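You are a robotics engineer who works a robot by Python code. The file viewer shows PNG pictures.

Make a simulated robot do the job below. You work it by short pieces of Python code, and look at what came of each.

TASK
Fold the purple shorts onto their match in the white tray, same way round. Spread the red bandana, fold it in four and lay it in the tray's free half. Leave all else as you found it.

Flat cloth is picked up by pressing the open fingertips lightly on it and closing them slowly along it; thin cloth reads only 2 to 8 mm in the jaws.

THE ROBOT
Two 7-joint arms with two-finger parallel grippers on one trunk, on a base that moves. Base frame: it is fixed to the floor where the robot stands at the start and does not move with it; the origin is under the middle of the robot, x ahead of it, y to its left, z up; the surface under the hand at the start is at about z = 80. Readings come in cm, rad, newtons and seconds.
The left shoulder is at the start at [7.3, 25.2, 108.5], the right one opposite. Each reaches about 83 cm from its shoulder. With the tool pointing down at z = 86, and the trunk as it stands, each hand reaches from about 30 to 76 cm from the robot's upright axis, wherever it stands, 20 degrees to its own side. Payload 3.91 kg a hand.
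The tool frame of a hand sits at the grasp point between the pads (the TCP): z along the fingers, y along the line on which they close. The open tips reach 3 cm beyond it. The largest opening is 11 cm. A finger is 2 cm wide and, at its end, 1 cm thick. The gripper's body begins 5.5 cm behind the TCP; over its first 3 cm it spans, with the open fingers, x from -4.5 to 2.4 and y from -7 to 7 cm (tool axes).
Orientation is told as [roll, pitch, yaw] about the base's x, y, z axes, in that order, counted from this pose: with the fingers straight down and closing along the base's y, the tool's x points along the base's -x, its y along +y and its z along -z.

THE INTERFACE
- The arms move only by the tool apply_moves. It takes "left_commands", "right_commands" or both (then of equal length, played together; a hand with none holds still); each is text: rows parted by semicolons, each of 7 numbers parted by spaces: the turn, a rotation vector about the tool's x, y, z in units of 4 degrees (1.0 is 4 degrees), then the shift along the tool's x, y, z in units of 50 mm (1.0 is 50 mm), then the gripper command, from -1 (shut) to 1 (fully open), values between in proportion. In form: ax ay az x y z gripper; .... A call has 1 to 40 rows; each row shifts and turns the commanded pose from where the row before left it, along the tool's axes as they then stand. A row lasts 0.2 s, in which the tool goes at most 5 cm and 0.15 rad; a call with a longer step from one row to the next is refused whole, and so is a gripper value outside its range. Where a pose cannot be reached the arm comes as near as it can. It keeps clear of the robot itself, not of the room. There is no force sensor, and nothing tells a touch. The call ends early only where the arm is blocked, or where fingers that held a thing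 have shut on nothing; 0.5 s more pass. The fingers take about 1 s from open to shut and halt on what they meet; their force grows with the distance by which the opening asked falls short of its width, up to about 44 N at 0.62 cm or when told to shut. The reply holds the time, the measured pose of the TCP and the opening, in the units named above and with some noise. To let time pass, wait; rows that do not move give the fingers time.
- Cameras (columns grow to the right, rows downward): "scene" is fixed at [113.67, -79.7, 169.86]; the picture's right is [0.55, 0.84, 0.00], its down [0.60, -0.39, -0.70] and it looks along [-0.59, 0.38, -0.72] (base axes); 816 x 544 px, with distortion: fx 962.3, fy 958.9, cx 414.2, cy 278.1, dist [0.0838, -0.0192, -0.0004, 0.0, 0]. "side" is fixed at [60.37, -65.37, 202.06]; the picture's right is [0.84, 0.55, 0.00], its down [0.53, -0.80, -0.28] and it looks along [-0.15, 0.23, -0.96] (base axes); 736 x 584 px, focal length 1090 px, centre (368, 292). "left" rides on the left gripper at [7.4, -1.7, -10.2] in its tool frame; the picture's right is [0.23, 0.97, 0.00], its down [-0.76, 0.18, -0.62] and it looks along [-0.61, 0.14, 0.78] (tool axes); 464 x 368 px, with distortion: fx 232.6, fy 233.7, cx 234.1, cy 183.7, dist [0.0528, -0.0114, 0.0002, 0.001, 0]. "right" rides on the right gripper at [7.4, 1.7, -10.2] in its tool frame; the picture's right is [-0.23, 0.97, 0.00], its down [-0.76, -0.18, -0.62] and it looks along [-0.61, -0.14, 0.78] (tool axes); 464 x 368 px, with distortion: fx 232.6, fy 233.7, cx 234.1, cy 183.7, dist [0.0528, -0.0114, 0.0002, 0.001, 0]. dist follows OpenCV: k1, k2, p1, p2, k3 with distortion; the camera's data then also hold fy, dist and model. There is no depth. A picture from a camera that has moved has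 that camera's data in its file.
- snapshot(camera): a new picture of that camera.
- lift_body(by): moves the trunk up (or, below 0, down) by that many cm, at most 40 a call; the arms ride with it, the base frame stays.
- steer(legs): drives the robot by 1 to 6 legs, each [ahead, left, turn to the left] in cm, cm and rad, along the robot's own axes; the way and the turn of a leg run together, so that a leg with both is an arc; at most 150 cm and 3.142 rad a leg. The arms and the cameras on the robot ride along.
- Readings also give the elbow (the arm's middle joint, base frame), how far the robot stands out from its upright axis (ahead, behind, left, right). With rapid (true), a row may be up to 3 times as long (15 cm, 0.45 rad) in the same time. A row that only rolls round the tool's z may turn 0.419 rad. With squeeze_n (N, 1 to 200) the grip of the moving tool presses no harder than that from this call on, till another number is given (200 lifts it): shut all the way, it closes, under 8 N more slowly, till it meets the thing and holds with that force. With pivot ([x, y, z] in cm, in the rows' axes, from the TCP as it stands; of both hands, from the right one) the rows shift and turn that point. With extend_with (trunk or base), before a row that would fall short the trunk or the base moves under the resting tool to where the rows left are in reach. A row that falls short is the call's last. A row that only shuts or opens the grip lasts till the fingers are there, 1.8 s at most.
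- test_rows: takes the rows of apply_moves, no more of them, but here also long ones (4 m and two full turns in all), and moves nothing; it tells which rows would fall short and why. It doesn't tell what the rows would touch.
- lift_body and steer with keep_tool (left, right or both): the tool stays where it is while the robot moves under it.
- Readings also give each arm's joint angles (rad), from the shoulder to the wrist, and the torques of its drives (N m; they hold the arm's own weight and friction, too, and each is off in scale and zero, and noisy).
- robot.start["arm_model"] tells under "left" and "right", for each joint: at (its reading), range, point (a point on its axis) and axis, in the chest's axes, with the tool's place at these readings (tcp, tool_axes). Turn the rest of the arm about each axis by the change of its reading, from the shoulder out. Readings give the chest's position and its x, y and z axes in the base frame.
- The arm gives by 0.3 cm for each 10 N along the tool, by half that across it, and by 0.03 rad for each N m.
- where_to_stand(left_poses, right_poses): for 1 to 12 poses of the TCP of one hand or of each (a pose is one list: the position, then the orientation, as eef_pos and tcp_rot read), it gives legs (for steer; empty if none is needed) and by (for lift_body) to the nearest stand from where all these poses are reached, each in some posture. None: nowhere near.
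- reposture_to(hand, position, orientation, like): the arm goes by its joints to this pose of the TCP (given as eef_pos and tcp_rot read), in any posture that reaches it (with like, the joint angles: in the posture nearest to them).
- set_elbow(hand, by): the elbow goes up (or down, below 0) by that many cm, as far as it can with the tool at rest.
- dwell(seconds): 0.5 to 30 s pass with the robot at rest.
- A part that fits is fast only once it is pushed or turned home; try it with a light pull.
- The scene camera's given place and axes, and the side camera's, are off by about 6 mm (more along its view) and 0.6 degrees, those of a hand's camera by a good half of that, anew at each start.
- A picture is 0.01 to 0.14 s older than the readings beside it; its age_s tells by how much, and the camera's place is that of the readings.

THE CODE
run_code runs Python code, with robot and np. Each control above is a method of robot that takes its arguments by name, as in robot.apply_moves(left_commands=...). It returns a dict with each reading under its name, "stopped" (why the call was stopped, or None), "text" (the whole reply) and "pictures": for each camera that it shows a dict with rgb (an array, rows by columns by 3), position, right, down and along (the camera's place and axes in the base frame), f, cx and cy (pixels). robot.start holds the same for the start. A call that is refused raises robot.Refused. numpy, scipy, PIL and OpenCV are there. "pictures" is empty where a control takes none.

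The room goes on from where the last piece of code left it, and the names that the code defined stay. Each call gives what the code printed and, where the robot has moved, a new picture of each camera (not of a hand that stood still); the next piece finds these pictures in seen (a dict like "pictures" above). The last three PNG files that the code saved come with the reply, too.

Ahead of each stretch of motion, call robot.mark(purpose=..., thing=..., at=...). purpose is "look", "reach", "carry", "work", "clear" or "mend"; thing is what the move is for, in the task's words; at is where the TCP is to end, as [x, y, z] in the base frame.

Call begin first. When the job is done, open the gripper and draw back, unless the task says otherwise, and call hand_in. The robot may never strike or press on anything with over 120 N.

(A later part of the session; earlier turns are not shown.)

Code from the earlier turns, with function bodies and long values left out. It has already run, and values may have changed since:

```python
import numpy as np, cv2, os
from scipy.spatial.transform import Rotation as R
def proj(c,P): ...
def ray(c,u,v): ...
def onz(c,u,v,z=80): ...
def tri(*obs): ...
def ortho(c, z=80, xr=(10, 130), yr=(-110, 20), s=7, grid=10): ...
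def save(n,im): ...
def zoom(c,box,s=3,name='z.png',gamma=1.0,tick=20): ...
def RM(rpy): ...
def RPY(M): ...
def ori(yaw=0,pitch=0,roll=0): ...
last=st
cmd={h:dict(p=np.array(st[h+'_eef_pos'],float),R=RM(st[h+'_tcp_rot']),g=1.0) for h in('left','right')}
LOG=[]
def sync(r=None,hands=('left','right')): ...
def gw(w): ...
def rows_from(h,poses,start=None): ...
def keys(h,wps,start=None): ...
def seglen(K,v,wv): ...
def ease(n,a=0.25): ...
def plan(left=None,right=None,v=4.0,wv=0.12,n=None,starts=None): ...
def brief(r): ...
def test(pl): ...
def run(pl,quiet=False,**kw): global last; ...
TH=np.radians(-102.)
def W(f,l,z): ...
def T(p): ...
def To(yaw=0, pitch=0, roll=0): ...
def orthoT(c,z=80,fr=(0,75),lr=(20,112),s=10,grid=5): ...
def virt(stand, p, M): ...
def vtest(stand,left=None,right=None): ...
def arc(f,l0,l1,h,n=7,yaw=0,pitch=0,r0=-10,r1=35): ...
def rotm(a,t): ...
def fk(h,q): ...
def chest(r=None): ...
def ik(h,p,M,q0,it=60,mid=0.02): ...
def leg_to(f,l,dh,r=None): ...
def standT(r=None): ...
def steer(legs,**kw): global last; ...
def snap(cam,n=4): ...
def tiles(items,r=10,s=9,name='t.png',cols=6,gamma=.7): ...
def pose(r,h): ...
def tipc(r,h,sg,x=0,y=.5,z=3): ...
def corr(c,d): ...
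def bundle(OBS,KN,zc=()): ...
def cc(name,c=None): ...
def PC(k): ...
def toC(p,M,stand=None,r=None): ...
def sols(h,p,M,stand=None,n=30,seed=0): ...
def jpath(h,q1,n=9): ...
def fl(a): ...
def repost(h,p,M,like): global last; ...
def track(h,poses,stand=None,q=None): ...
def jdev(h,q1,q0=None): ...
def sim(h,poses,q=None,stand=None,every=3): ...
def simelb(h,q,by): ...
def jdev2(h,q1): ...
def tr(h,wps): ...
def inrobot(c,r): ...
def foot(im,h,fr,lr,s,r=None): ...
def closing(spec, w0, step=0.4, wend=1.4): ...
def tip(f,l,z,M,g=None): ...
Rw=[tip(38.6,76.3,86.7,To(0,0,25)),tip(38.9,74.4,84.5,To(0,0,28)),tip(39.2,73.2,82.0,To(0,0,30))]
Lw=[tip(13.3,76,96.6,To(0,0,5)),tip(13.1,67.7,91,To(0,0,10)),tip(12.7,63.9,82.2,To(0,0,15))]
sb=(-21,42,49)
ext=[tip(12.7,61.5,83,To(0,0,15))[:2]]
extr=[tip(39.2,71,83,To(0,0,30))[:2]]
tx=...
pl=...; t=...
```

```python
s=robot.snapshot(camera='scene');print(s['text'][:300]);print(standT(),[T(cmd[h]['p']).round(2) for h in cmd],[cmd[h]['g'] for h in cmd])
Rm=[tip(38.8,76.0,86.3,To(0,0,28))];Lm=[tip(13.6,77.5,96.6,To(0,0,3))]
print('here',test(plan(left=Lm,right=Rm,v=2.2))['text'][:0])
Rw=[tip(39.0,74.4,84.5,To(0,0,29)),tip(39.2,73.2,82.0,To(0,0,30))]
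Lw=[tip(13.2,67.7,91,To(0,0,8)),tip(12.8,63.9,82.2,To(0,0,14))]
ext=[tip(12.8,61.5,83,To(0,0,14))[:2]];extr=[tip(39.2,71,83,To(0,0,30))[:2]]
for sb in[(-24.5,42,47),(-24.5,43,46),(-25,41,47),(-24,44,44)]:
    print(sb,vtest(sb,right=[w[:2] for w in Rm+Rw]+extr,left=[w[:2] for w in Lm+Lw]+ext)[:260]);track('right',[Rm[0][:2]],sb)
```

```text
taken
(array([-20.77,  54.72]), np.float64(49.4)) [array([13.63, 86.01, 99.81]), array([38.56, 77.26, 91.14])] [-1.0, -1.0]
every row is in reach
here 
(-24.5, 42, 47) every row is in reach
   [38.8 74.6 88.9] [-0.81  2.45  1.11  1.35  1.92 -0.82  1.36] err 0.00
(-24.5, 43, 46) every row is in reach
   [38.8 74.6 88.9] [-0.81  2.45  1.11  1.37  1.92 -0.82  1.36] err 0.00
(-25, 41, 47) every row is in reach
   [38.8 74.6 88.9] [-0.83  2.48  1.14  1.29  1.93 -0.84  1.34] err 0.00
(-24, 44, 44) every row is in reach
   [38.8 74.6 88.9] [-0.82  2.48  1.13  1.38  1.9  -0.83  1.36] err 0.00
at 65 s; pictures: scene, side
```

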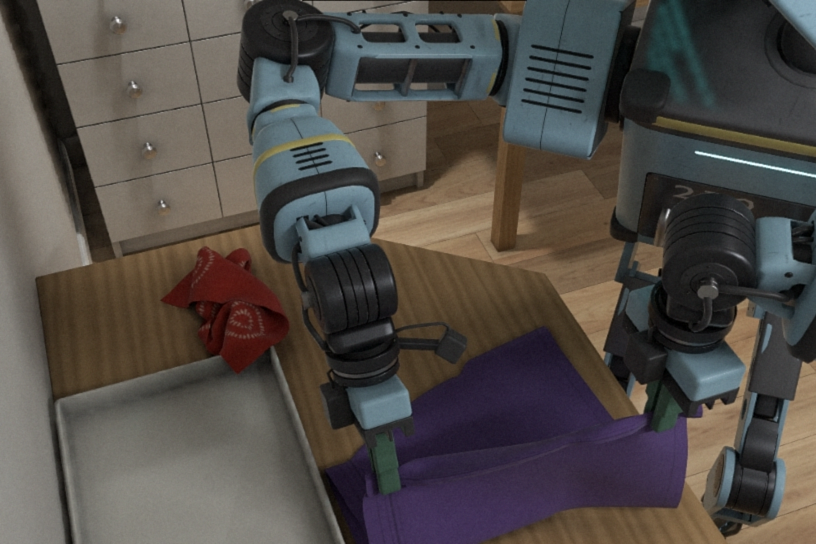

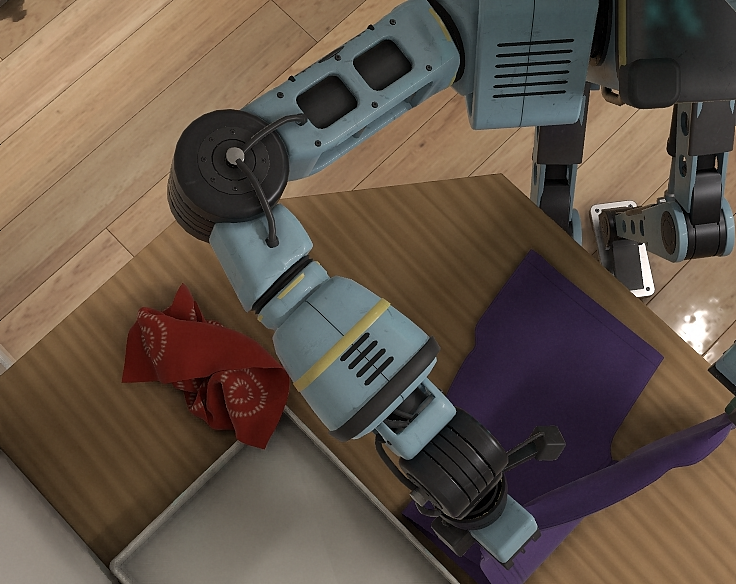

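```python
robot.mark(purpose='work',thing='purple shorts, fold leg onto leg',at=fl(Lw[-1][0]))
r=run(plan(left=Lm,right=Rm,v=2.2),quiet=True)
def legs_to(*stands):
    out=[];r={'robot x, y, heading':list(last['robot x, y, heading'])}
    for s in stands:
        out.append(leg_to(*s,r=r));p=W(s[0],s[1],0);r={'robot x, y, heading':[p[0],p[1],TH+np.radians(s[2])]}
    return out
if not r['stopped']:
    r=steer(legs_to((-24.3,52.5,47),(-24.5,44,45)),keep_tool='both')
    if not r['stopped']:
        pl=plan(left=Lw,right=Rw,v=2.2);t=test(pl)
        if 'every row' in t['text']: r=run(pl)
    else: print(r['text'])
```

```text
t 71.0 stopped: None base [47.92, 14.66, -0.99] chest [50.97, 10.27, 109.47]
  left [72.99, -29.34, 99.55] [   2.8    0.  -102.2] w 0.32 err [0. 0. 0.] q [2.321, 0.086, -1.545, 1.405, 1.73, -1.674, 0.532] elb [90.71, -4.68, 115.5]
  right [64.96, -53.46, 88.89] [ 2.810e+01  1.000e-01 -1.018e+02] w 0.78 err [0. 0. 0.] q [-0.841, 2.436, 1.169, 1.382, 1.874, -0.846, 1.361] elb [29.29, -38.09, 112.41]
(array([-24.3 ,  43.82]), np.float64(45.28)) [array([13.52, 77.5 , 99.55]), array([38.79, 74.66, 88.89])]
every row is in reach
t 74.4 stopped: None base [47.9, 14.66, -0.99] chest [50.92, 10.3, 109.52]
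  left [59.08, -25.7, 85.11] [  13.8   -0.3 -102.1] w 0.32 err [-0.05 -0.05 -0.  ] q [2.136, -0.244, -1.744, 1.497, 1.468, -1.588, 0.956] elb [81.1, -9.69, 108.9]
  right [61.89, -53.17, 84.66] [ 3.01e+01 -1.00e-01 -1.02e+02] w 0.78 err [-0.09  0.08  0.06] q [-0.897, 2.347, 1.129, 1.466, 1.824, -0.724, 1.351] elb [26.29, -38.0, 110.7]
at 74 s; pictures: scene, right, left, side
```

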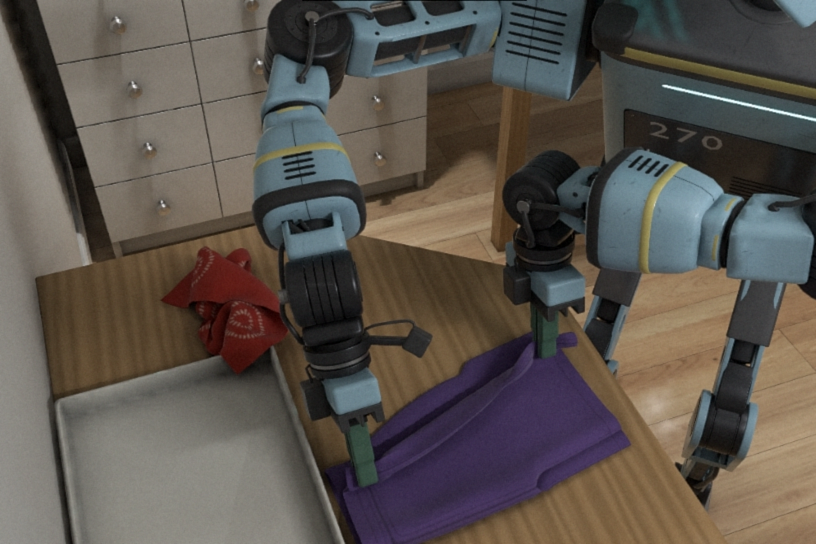

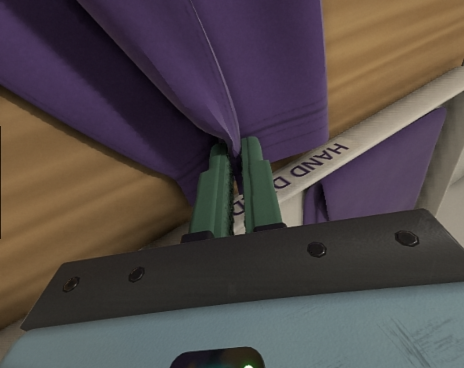

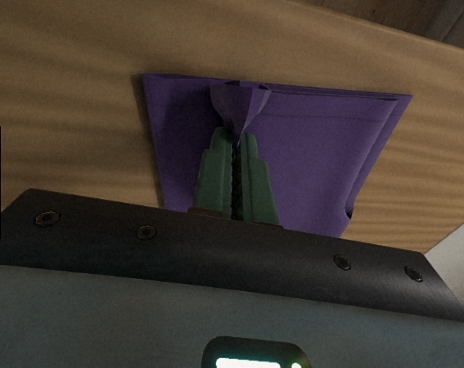

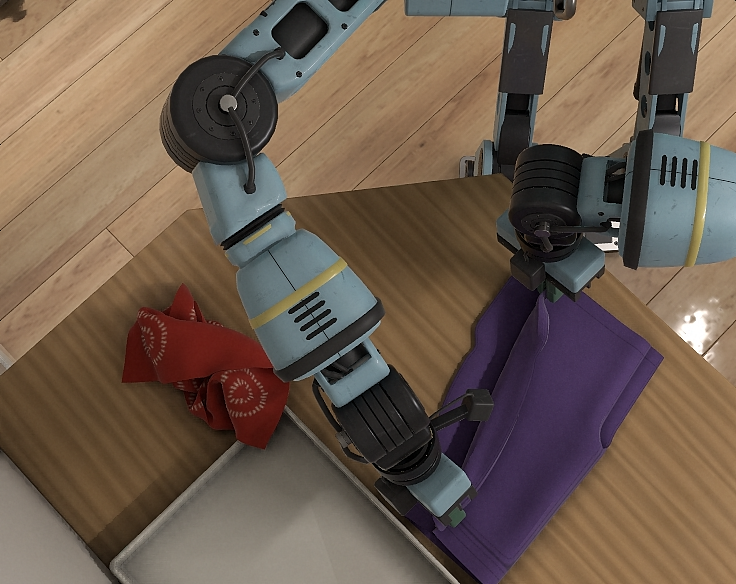

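```python
P8={k:snap(k,3) for k in('right','left','side','scene')}
a=orthoT(cc('side',P8['side']),80.5,(3,47),(54,88),16,2);b=orthoT(cc('scene',P8['scene']),80.5,(3,47),(54,88),16,2);save('o1.png',np.hstack([a,b]))
a=orthoT(cc('right',P8['right']),80.5,(25,47),(60,88),20,2);b=orthoT(cc('left',P8['left']),80.4,(3,25),(56,84),20,2);save('o2.png',np.hstack([a,b]))
zoom(P8['scene'],(320,300,640,544),3,'a.png',.6)
```

```text
at 74 s; pictures: o1.png, o2.png, a.png
```

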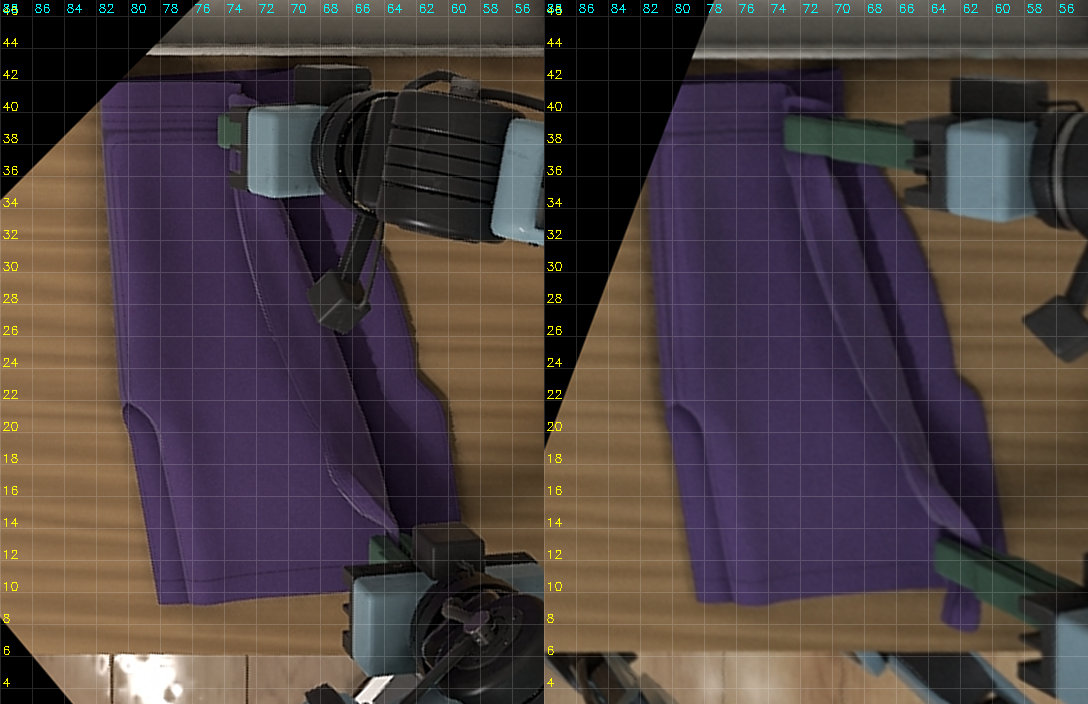

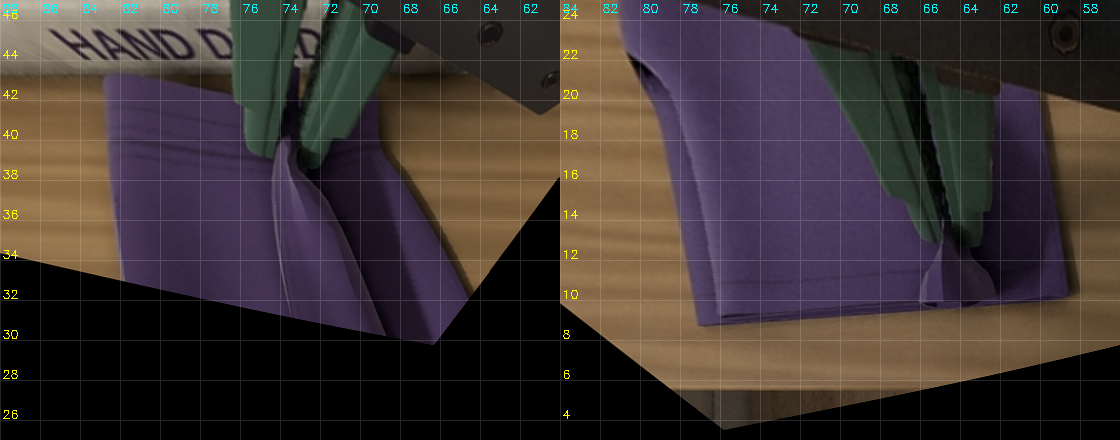

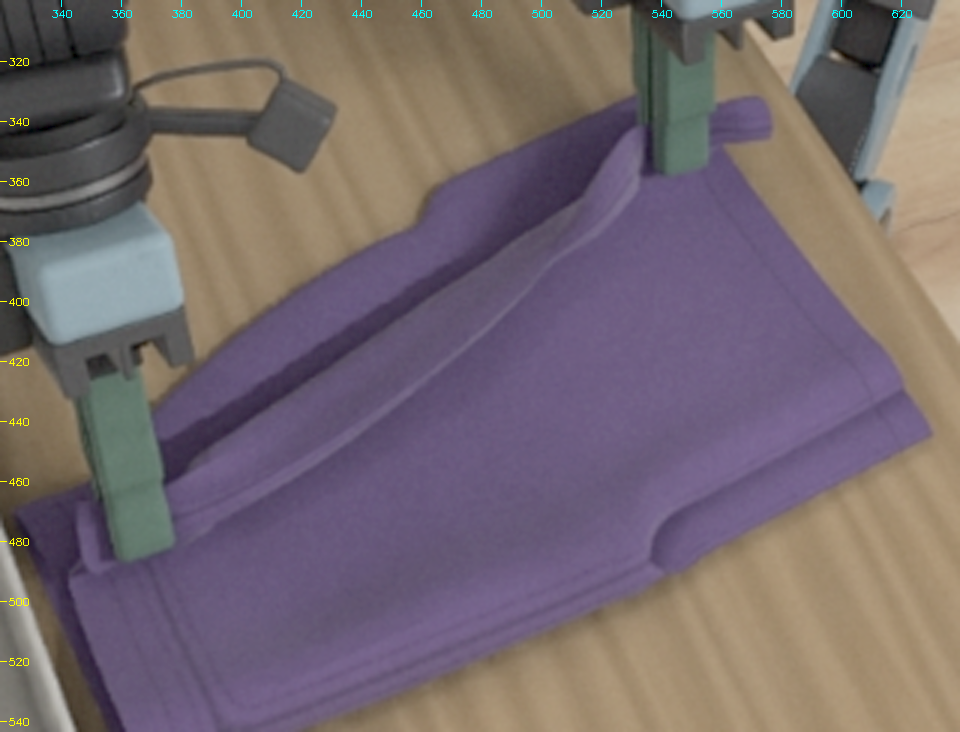

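```python
Rw=[tip(39.0,71.8,82.2,To(0,0,22),gw(3.2)),tip(38.8,67.5,82.3,To(0,0,14),gw(3.2)),tip(37.5,65.5,86,To(0,0,14),gw(4)),tip(34,64,95,To(0,0,14),gw(6))]
Lw=[tip(12.8,62.5,82.1,To(0,0,8),gw(3.2)),tip(13,58.5,82.0,To(0,0,0),gw(3.2)),tip(13,58,86,To(0,0,0),gw(4)),tip(13,64,95,To(0,0,0),gw(6))]
pl1=plan(left=Lw[:2],right=Rw[:2],v=1.3)
st2={h:dict(p=pl1[h][-1][0],R=pl1[h][-1][1],g=pl1[h][-1][2]) for h in pl1}
pl2=plan(left=Lw[2:],right=Rw[2:],v=3.5,starts=st2)
pl={h:pl1[h]+pl2[h] for h in pl1};print(len(pl['left']));t=test(pl)
if 'every row' in t['text']:
    robot.mark(purpose='clear',thing='purple shorts, let go of the seam and brush it flat',at=fl(Rw[-1][0]))
    r=run(pl)
```

```text
12
every row is in reach
t 77.9 stopped: None base [47.9, 14.66, -0.99] chest [50.94, 10.26, 109.43]
  left [59.78, -25.95, 97.9] [   0.    -0.2 -102. ] w 6.02 err [-0.12  0.07 -0.1 ] q [2.238, -0.122, -1.445, 1.496, 1.688, -1.686, 0.843] elb [84.8, -8.18, 113.01]
  right [54.76, -46.44, 97.91] [  14.1   -0.2 -102. ] w 5.97 err [-0.06 -0.03 -0.  ] q [-0.501, 2.229, 1.087, 1.754, 1.878, -1.222, 1.538] elb [21.19, -35.28, 118.6]
at 78 s; pictures: scene, right, left, side
```

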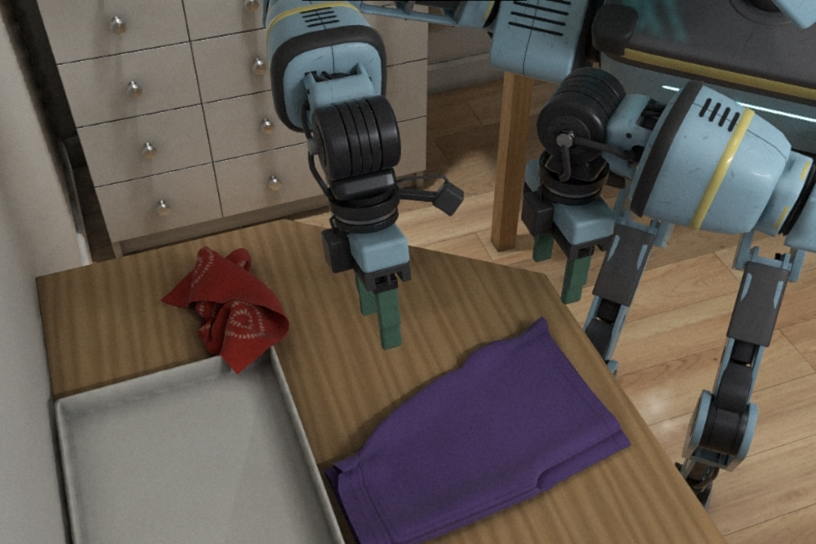

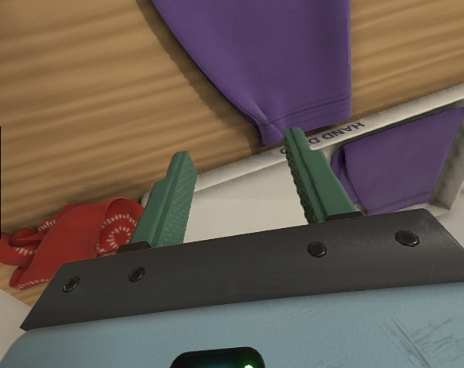

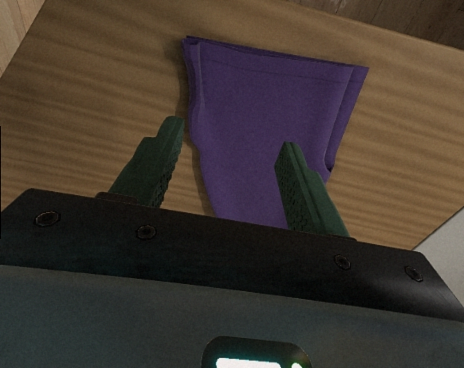

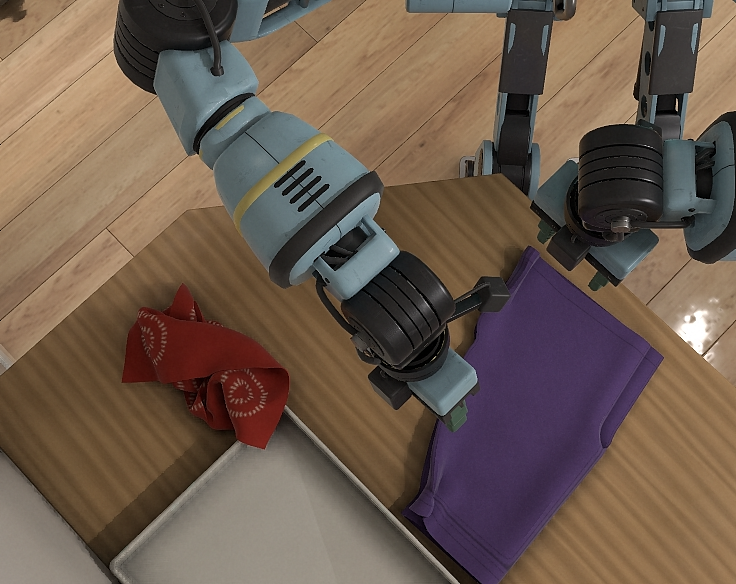

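```python
P9={k:snap(k,3) for k in('right','left','side','scene')}
a=orthoT(cc('side',P9['side']),80.7,(3,47),(54,88),16,2);b=orthoT(cc('scene',P9['scene']),80.7,(3,47),(54,88),16,2);save('o1.png',np.hstack([a,b]))
save('a.png',np.hstack([zoom(P9['right'],(220,60,370,190),4,None,.6),zoom(P9['left'],(160,20,385,150),4,None,.5)]))
zoom(P9['scene'],(310,300,640,544),3,'b.png',.6)
```

```text
at 78 s; pictures: o1.png, a.png, b.png
```

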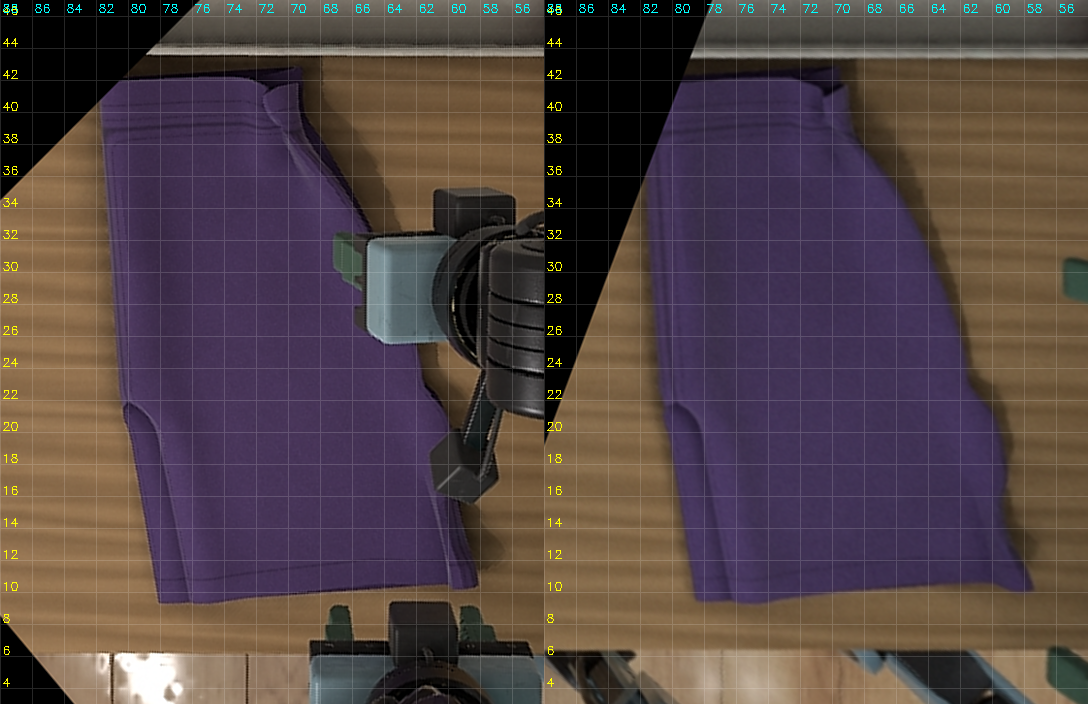

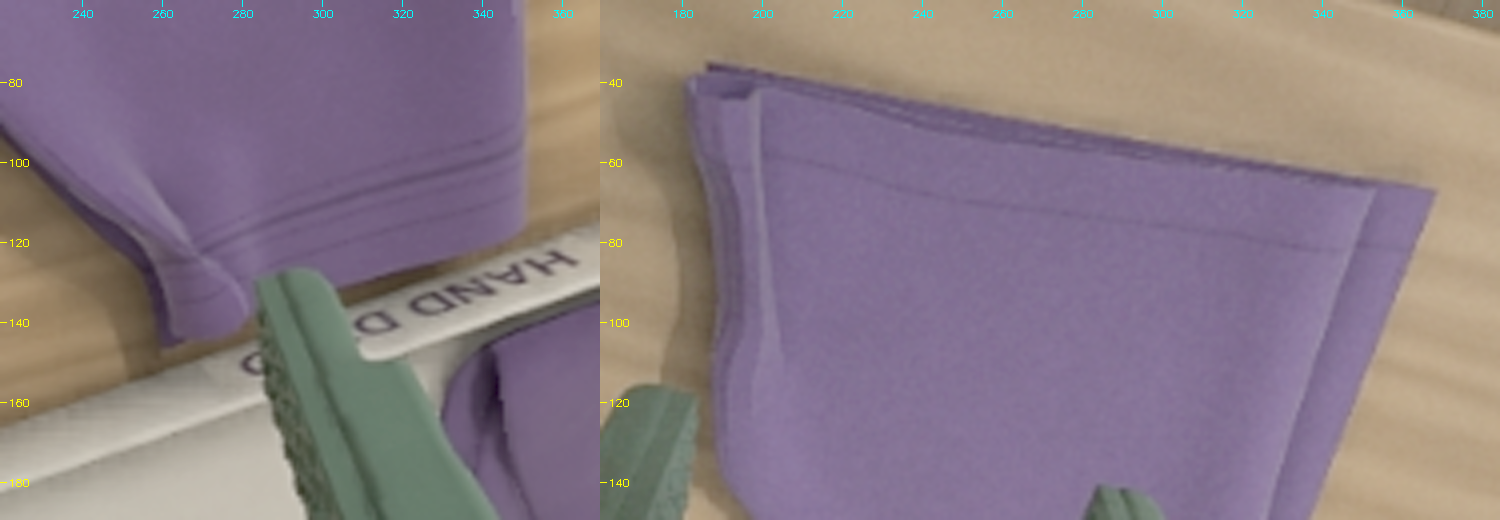

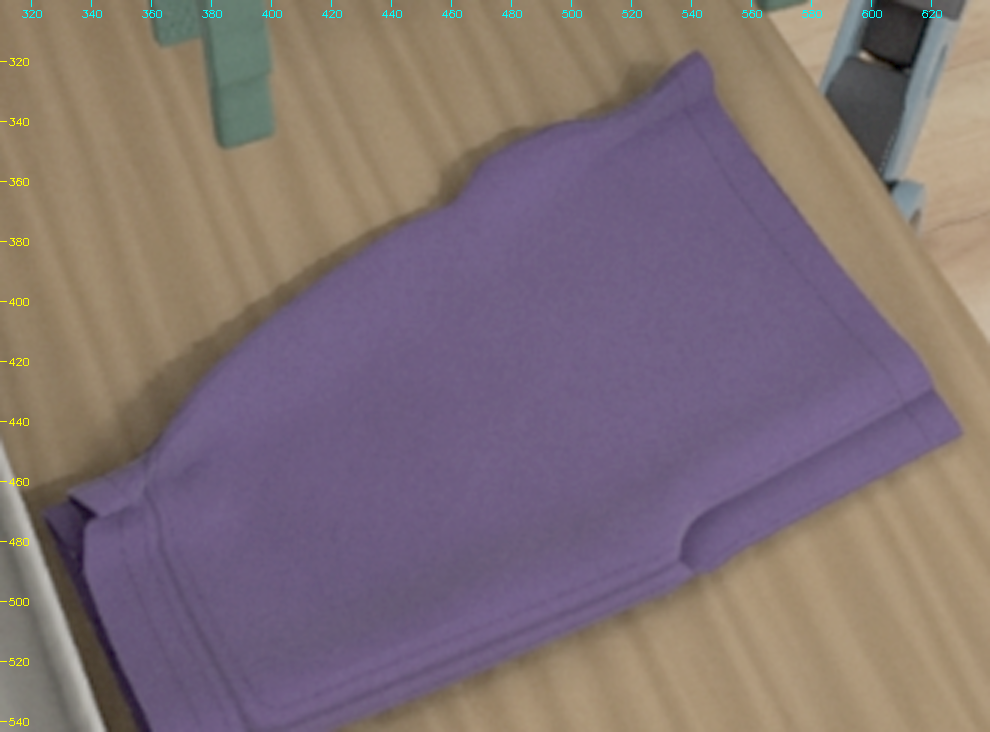

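```python
def Tg(rot,yaw,pitch,roll): return R.from_euler('z',rot,degrees=True).as_matrix()@To(yaw,pitch,roll)
RL,RR=-3,20
def LH(f,l,z,pit=0,rot=0,g=None): return tip(f,l,z,Tg(rot,-90,pit,RL),g)
def RH(f,l,z,pit=0,rot=0,g=None): return tip(f,l,z,Tg(rot,90,pit,RR),g)
pickL=[LH(22.4,77.5,90,0,4),LH(22.4,77.5,80.3,0,4),LH(24,78,95,-10,4),LH(27,80,106,-30,2)]
pickR=[RH(23.2,65,90,0,4),RH(23.2,65,80.5,0,4),RH(24.8,65.5,95,-10,4),RH(27.4,67.5,106,-30,2)]
for sb in[(-22,75,10),(-21,72,12),(-20,76,15),(-22,70,15)]:
    print(sb,vtest(sb,left=[w[:2] for w in pickL],right=[w[:2] for w in pickR])[:400]);track('right',[pickR[1][:2],pickR[3][:2]],sb,q=np.array([-.8,2.2,1.1,1.9,1.7,-.8,-.4]))
trL=[LH(45,92,105,-35),LH(60,97.2,100,-50),LH(56,97.2,92,-50),LH(49,97.2,83,-50)]
trR=[RH(45,79.7,105,-35),RH(60,84.7,100,-50),RH(56,84.7,92,-50),RH(49,84.7,83,-50)]
for sb in[(-14,81,22),(-14,79,22),(-13,78,22),(-15,80,24),(-12,78,20)]:
    print(sb,vtest(sb,left=[w[:2] for w in trL],right=[w[:2] for w in trR])[:400]);track('right',[trR[1][:2]],sb,q=np.array([-.8,2.2,1.1,1.9,1.7,-.8,-.4]));track('left',[trL[1][:2]],sb)
```

```text
(-22, 75, 10) every row is in reach
   [23.3 64.  83.3] [-0.63  2.27  0.83  2.15  1.7  -0.75 -0.37] err 0.00
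   [ 26.   66.4 108.4] [-0.18  2.22  1.16  2.25  1.68 -1.05 -0.18] err 0.00
(-21, 72, 12) every row is in reach
   [23.3 64.  83.3] [-0.64  2.3   0.85  2.2   1.62 -0.74 -0.21] err 0.00
   [ 26.   66.4 108.4] [-0.19  2.27  1.19  2.28  1.65 -1.08 -0.06] err 0.00
(-20, 76, 15) every row is in reach
   [23.3 64.  83.3] [-0.48  2.11  0.65  2.31  1.6  -0.73 -0.28] err 0.00
   [ 26.   66.4 108.4] [ 0.03  2.09  1.    2.39  1.71 -1.09 -0.14] err 0.00
(-22, 70, 15) every row is in reach
   [23.3 64.  83.3] [-0.63  2.29  0.84  2.19  1.61 -0.73 -0.17] err 0.00
   [ 26.   66.4 108.4] [-0.19  2.27  1.18  2.27  1.63 -1.1  -0.02] err 0.00
(-14, 81, 22) every row is in reach
   [ 57.8  83.7 101.8] [-0.56  2.37  1.06  1.75  1.   -0.84 -0.05] err 0.00
   [ 57.7  97.4 101.9] [ 2.12 -0.14 -1.34  0.83  0.96 -0.99 -0.92] err 0.00
(-14, 79, 22) every row is in reach
   [ 57.8  83.7 101.8] [-0.59  2.42  1.1   1.71  1.   -0.86 -0.04] err 0.00
   [ 57.7  97.4 101.9] [ 2.11 -0.1  -1.33  0.85  0.97 -0.98 -0.95] err 0.00
(-13, 78, 22) every row is in reach
   [ 57.8  83.7 101.8] [-0.6   2.44  1.12  1.74  0.98 -0.89 -0.01] err 0.00
   [ 57.7  97.4 101.9] [ 2.1  -0.04 -1.33  0.95  0.95 -1.01 -0.91] err 0.00
(-15, 80, 24) every row is in reach
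   [ 57.8  83.7 101.8] [-0.55  2.36  1.04  1.73  1.   -0.83 -0.06] err 0.00
   [ 57.7  97.4 101.9] [ 2.14 -0.25 -1.34  0.62  1.04 -0.92 -1.05] err 0.00
(-12, 78, 20) every row is in reach
   [ 57.8  83.7 101.8] [-0.62  2.48  1.16  1.74  0.97 -0.91 -0.01] err 0.00
   [ 57.7  97.4 101.9] [ 2.08  0.06 -1.32  1.1   0.91 -1.06 -0.84] err 0.00
at 78 s; pictures: scene, side
```

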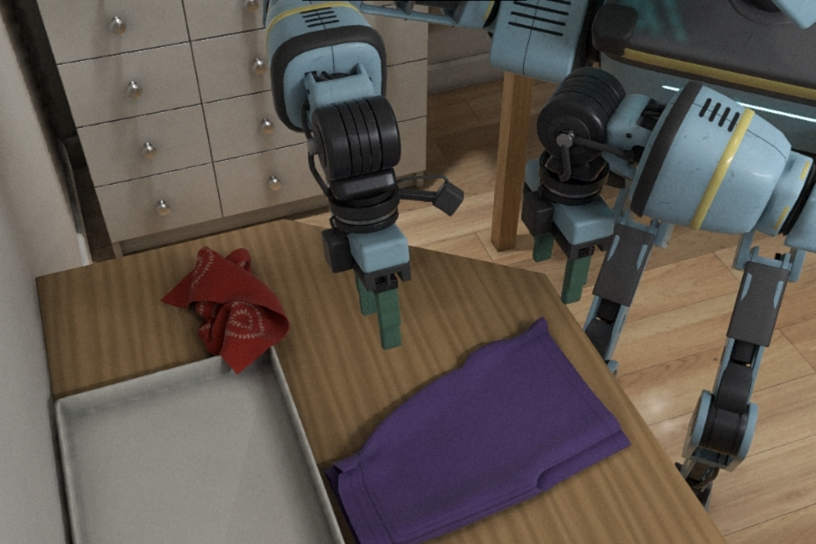

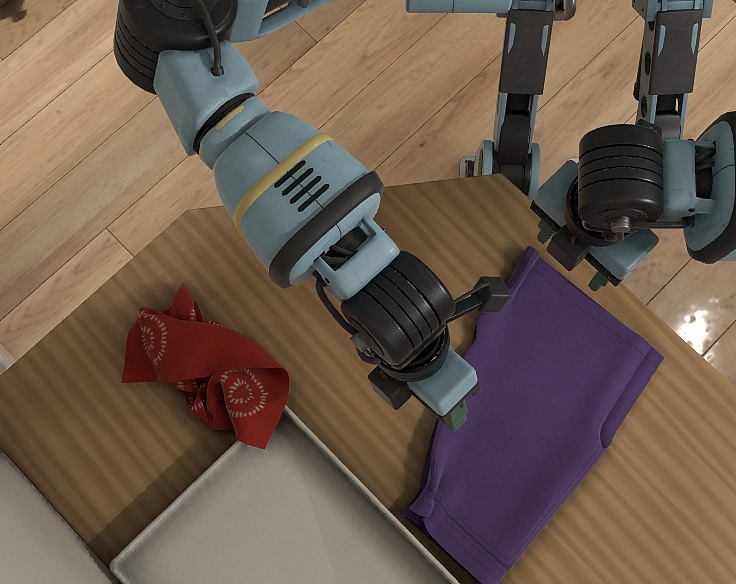

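```python
RL,RR=-6,20
pickL=[LH(22.5,76.3,90,0,4),LH(22.5,76.3,80.3,0,4),LH(24,77,95,-10,4),LH(27,80,106,-30,2)]
pickR=[RH(23.3,64.7,90,0,4),RH(23.3,64.7,80.5,0,4),RH(24.8,65.4,95,-10,4),RH(27.4,68.4,106,-30,2)]
for sb in[(-14,78,21),(-20,73,13)]:
    tx=vtest(sb,left=[w[:2] for w in pickL],right=[w[:2] for w in pickR]);print(sb,tx[:300])
if 'every row' in tx:
    robot.mark(purpose='reach',thing='purple shorts, cross-fold line',at=fl(pickL[1][0]))
    r=steer([leg_to(*sb)])
    if not r['stopped']:
        g0=gw(6.6)
        pl=plan(left=[LH(21,78,92,0,4,g0),LH(22.5,76.3,83.5,0,4,g0)],right=[RH(25,61,92,0,4,g0),RH(23.3,64.7,83.7,0,4,g0)],v=3.5,wv=.14);t=test(pl)
        if 'every row' in t['text']: r=run(pl)
    else: print(r['text'])
```

```text
(-14, 78, 21) left hand would fall short: row 4 (row 4: the arm would meet the robot's body; short by 3.3 cm and 0.105 rad; the last pose is in reach with the trunk moved by 5.0 cm; with extend_with the robot looks for a place from which the rows are in reach)
right hand would fall short: row 1, 2, 3, 4 (row 1: j
(-20, 73, 13) every row is in reach
t 80.7 stopped: None base [75.98, 4.55, -1.547] chest [75.76, -1.23, 109.45]
  left [63.95, -36.63, 97.94] [   0.    -0.2 -134.2] w 6.02 err [0. 0. 0.] q [2.238, -0.124, -1.445, 1.494, 1.688, -1.686, 0.843] elb [94.6, -34.91, 113.02]
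  right [48.87, -51.29, 97.94] [  14.1   -0.2 -134.1] w 5.97 err [0. 0. 0.] q [-0.501, 2.229, 1.087, 1.756, 1.878, -1.223, 1.539] elb [26.32, -24.01, 118.61]
(array([-20.25,  73.37]), np.float64(13.36)) [array([22.53, 70.17, 97.94]), array([40.01, 58.47, 97.94])]
every row is in reach
t 85.8 stopped: None base [76.01, 4.53, -1.549] chest [75.81, -1.24, 109.62]
  left [70.31, -37.98, 86.41] [  0.  -6. 172.] w 6.61 err [ 0.04 -0.06 -0.07] q [1.972, 0.129, -1.525, 1.733, 1.456, -1.515, -0.131] elb [103.0, -35.5, 104.19]
  right [57.45, -36.13, 86.5] [ -0.1 -19.9  -7.8] w 6.57 err [ 0.02 -0.03 -0.02] q [-0.75, 2.114, 1.093, 2.288, 1.602, -0.958, -0.216] elb [23.88, -23.1, 112.7]
at 86 s; pictures: scene, right, left, side
```

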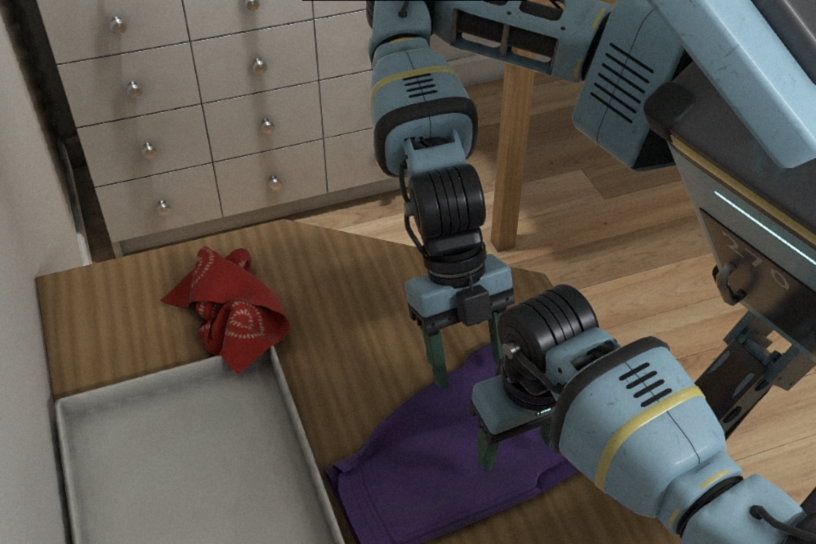

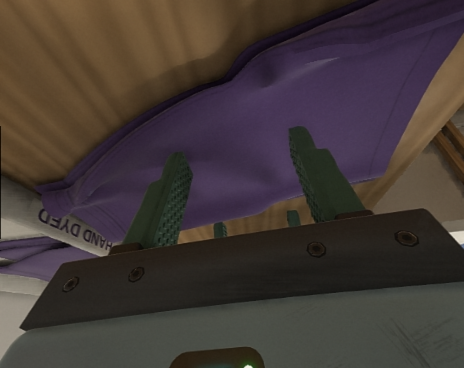

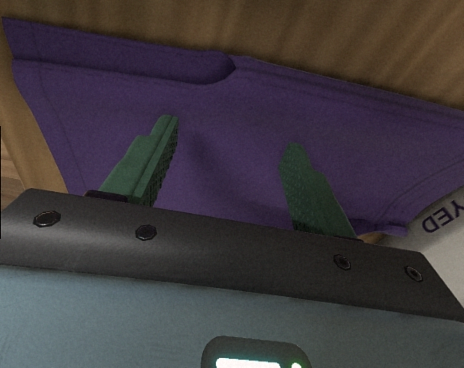

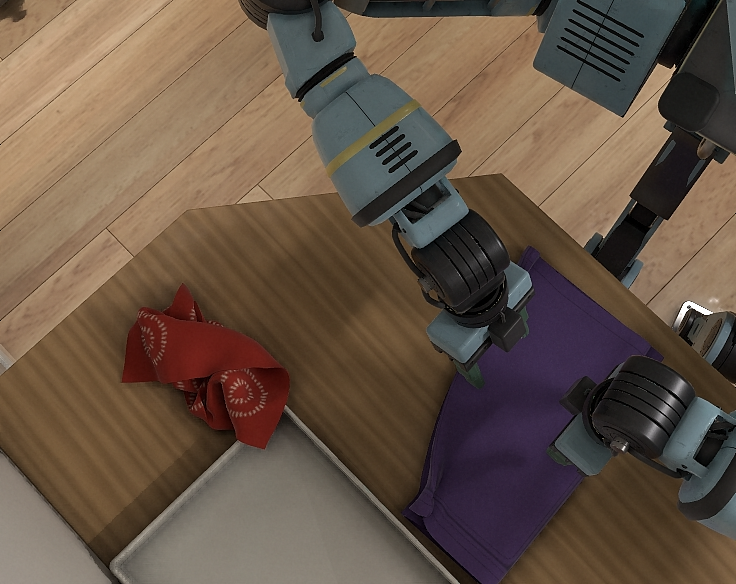

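```python
P10={k:snap(k,3) for k in('right','left')}
ims=[]
for h in('left','right'):
    im=orthoT(cc(h,P10[h]),80.7,(6,46),(56,86),18,2)
    for hh in('left','right'): foot(im,hh,(6,46),(56,86),18)
    ims.append(im)
save('o1.png',(255*(np.hstack(ims)/255.)**.7).astype(np.uint8))
```

```text
at 86 s; pictures: o1.png
```

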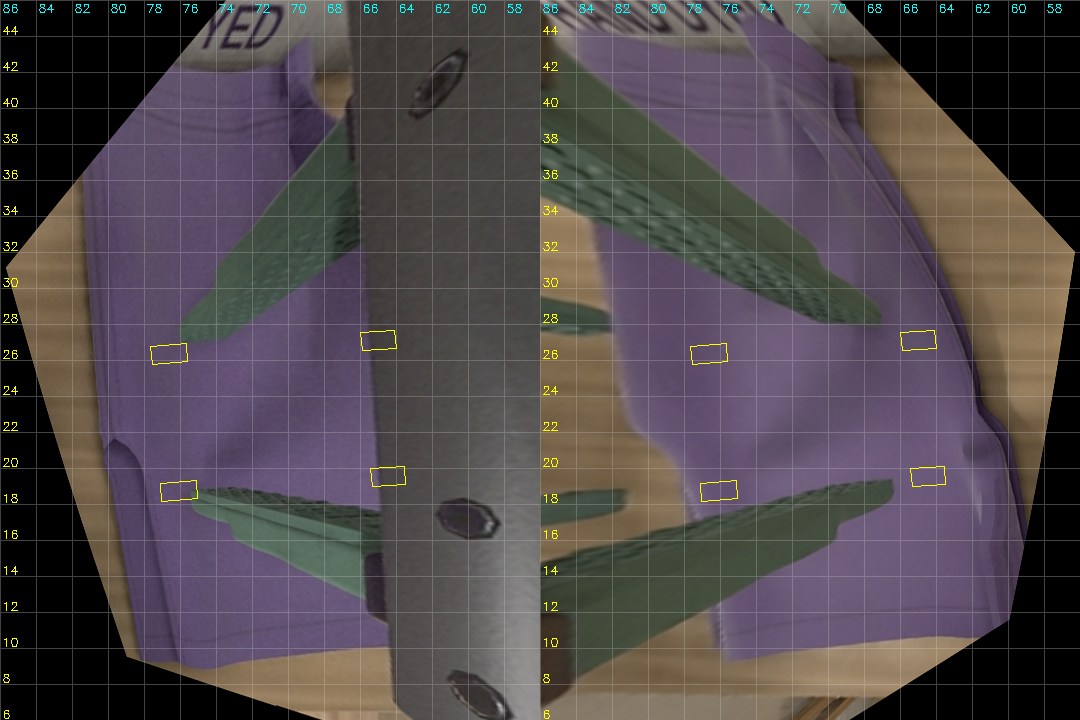

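```python
robot.mark(purpose='reach',thing='purple shorts, cross-fold line',at=fl(LH(22.6,76.4,80,0,4)[0]))
r=run(plan(left=[LH(22.6,76.4,80.0,0,4)],right=[RH(23.3,64.8,80.35,0,4)],v=1.0))
print(r['left_joint torques'],r['right_joint torques'],LOG[-2]['left_joint torques'],LOG[-2]['right_joint torques'])
```

```text
t 87.6 stopped: None base [76.01, 4.53, -1.549] chest [75.84, -1.2, 109.5]
  left [70.38, -38.11, 83.26] [  0.2  -6.  172.1] w 6.61 err [ 0.04 -0.08  0.28] q [1.937, 0.131, -1.578, 1.716, 1.412, -1.463, -0.141] elb [103.01, -35.3, 102.8]
  right [57.56, -36.15, 83.42] [ -0.3 -20.   -7.7] w 6.57 err [ 0.04 -0.03  0.25] q [-0.829, 2.131, 1.075, 2.267, 1.511, -0.913, -0.197] elb [24.2, -23.79, 111.09]
[13.29, 0.37, 5.12, 0.57, -0.12, 0.08, 0.08] [9.01, 2.2, 5.47, -0.06, 0.1, 0.03, 0.02] [15.46, 0.7, 7.81, 0.57, -0.09, -0.01, 0.11] [10.67, 2.2, 7.95, -0.2, 0.21, 0.23, -0.03]
at 88 s; pictures: scene, right, left, side
```

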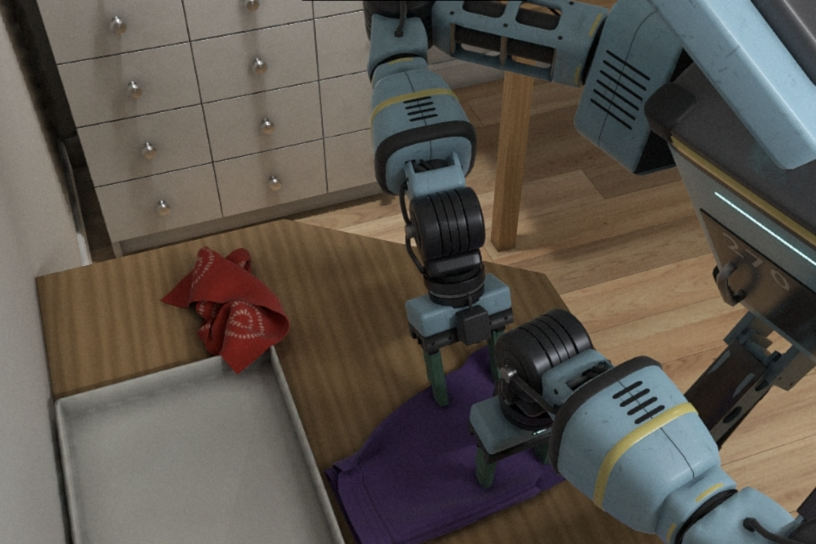

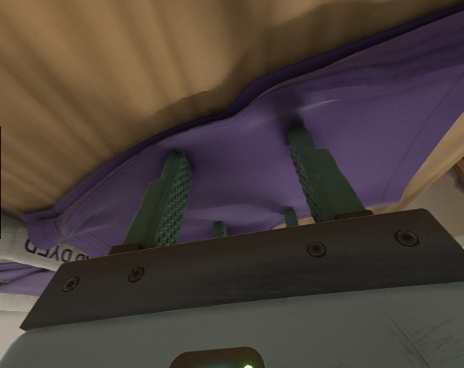

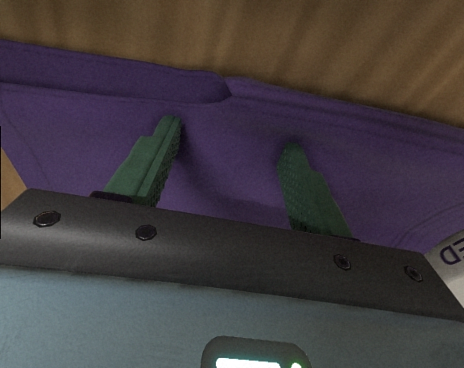

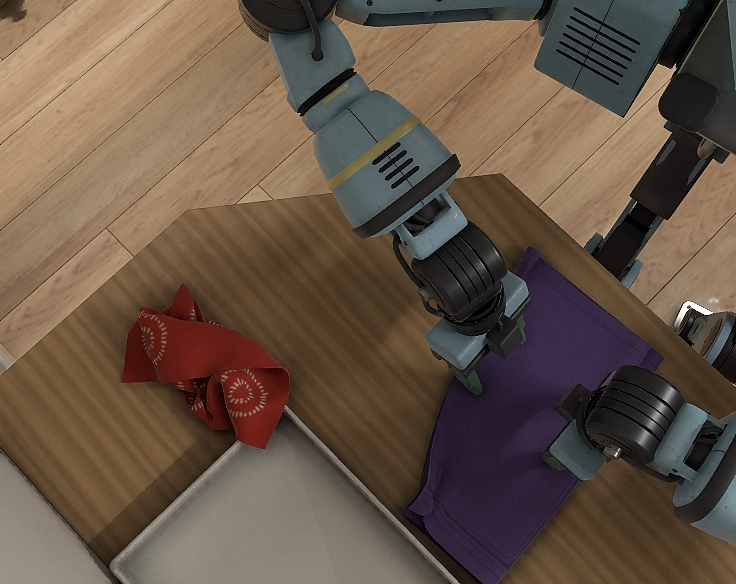

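```python
robot.mark(purpose='work',thing='purple shorts, pinch the cross fold',at=fl(cmd['left']['p']))
r=run(closing({'left':((0,0,0),(0,0,-.12)),'right':((0,0,0),(0,0,-.12))},6.6,0.35,1.6),squeeze_n=25)
P11={k:snap(k,3) for k in('right','left')}
save('a.png',np.hstack([zoom(P11['right'],(160,30,320,200),4,None,.5),zoom(P11['left'],(160,30,320,200),4,None,.5)]))
```

```text
t 94.3 stopped: None base [76.01, 4.53, -1.547] chest [75.85, -1.17, 109.5]
  left [70.3, -38.17, 83.24] [ 1.000e-01 -6.200e+00  1.722e+02] w 0.95 err [-0.04 -0.14  0.38] q [1.936, 0.129, -1.576, 1.71, 1.41, -1.463, -0.143] elb [103.0, -35.31, 102.7]
  right [57.69, -36.1, 83.43] [ -0.5 -20.3  -7.9] w 0.99 err [0.17 0.02 0.38] q [-0.824, 2.129, 1.068, 2.272, 1.504, -0.902, -0.187] elb [24.19, -23.8, 111.19]
at 94 s; pictures: scene, right, left, side, a.png
```

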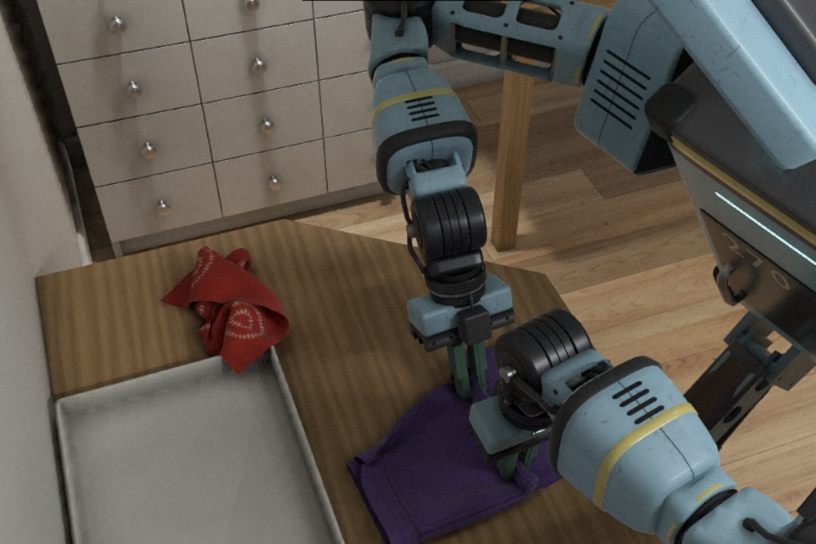

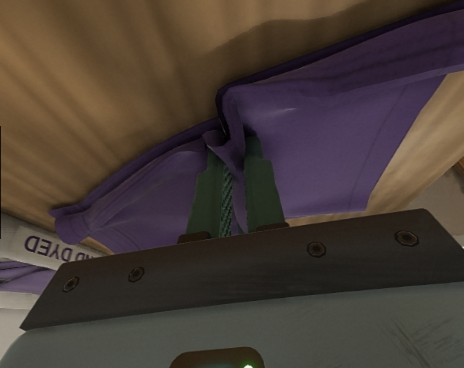

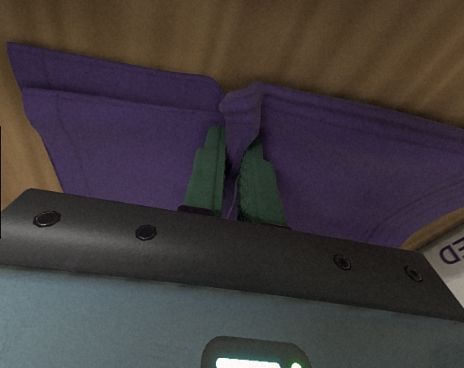

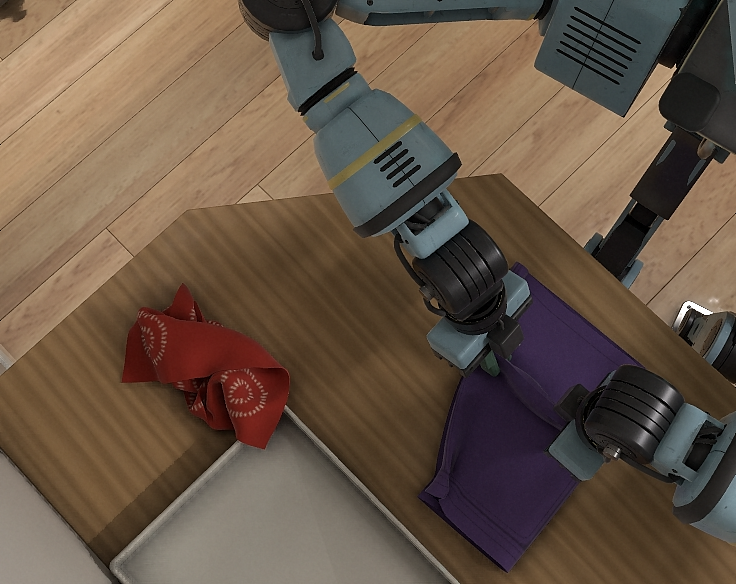

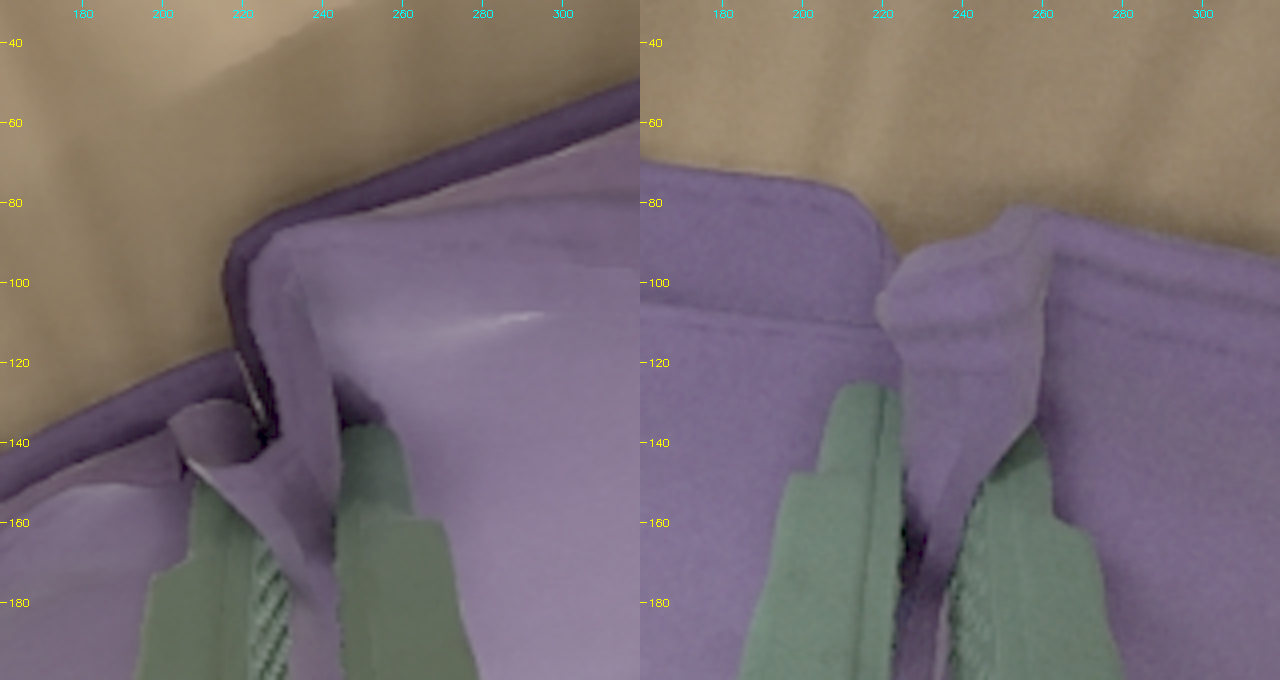

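```python
Lw=[LH(22.6,76.4,86,0,4),LH(24.5,77,95,-5,3),LH(29,79,104,-20,0)]
Rw=[RH(23.3,64.8,86.35,0,4),RH(25.1,65.4,95.35,-5,3),RH(29,67.35,104.35,-20,0)]
pl=plan(left=Lw,right=Rw,v=2.0);t=test(pl)
robot.mark(purpose='carry',thing='purple shorts, onto their match',at=fl(LH(49,96.2,83,-50)[0]))
if 'every row' in t['text']: r=run(pl)
```

```text
every row is in reach
t 98.0 stopped: None base [76.01, 4.53, -1.549] chest [75.8, -1.27, 109.35]
  left [71.8, -43.91, 106.71] [ 20.2  -5.8 166.1] w 0.84 err [ 0.04 -0.05 -0.09] q [2.313, 0.175, -1.309, 1.702, 1.496, -1.642, -0.283] elb [104.6, -34.92, 115.79]
  right [59.16, -41.28, 106.9] [-21.2 -18.9  -4.9] w 0.89 err [ 0.11 -0.07 -0.1 ] q [-0.367, 2.199, 1.34, 2.208, 1.759, -1.211, -0.124] elb [25.8, -21.71, 121.3]
at 98 s; pictures: scene, right, left, side
```

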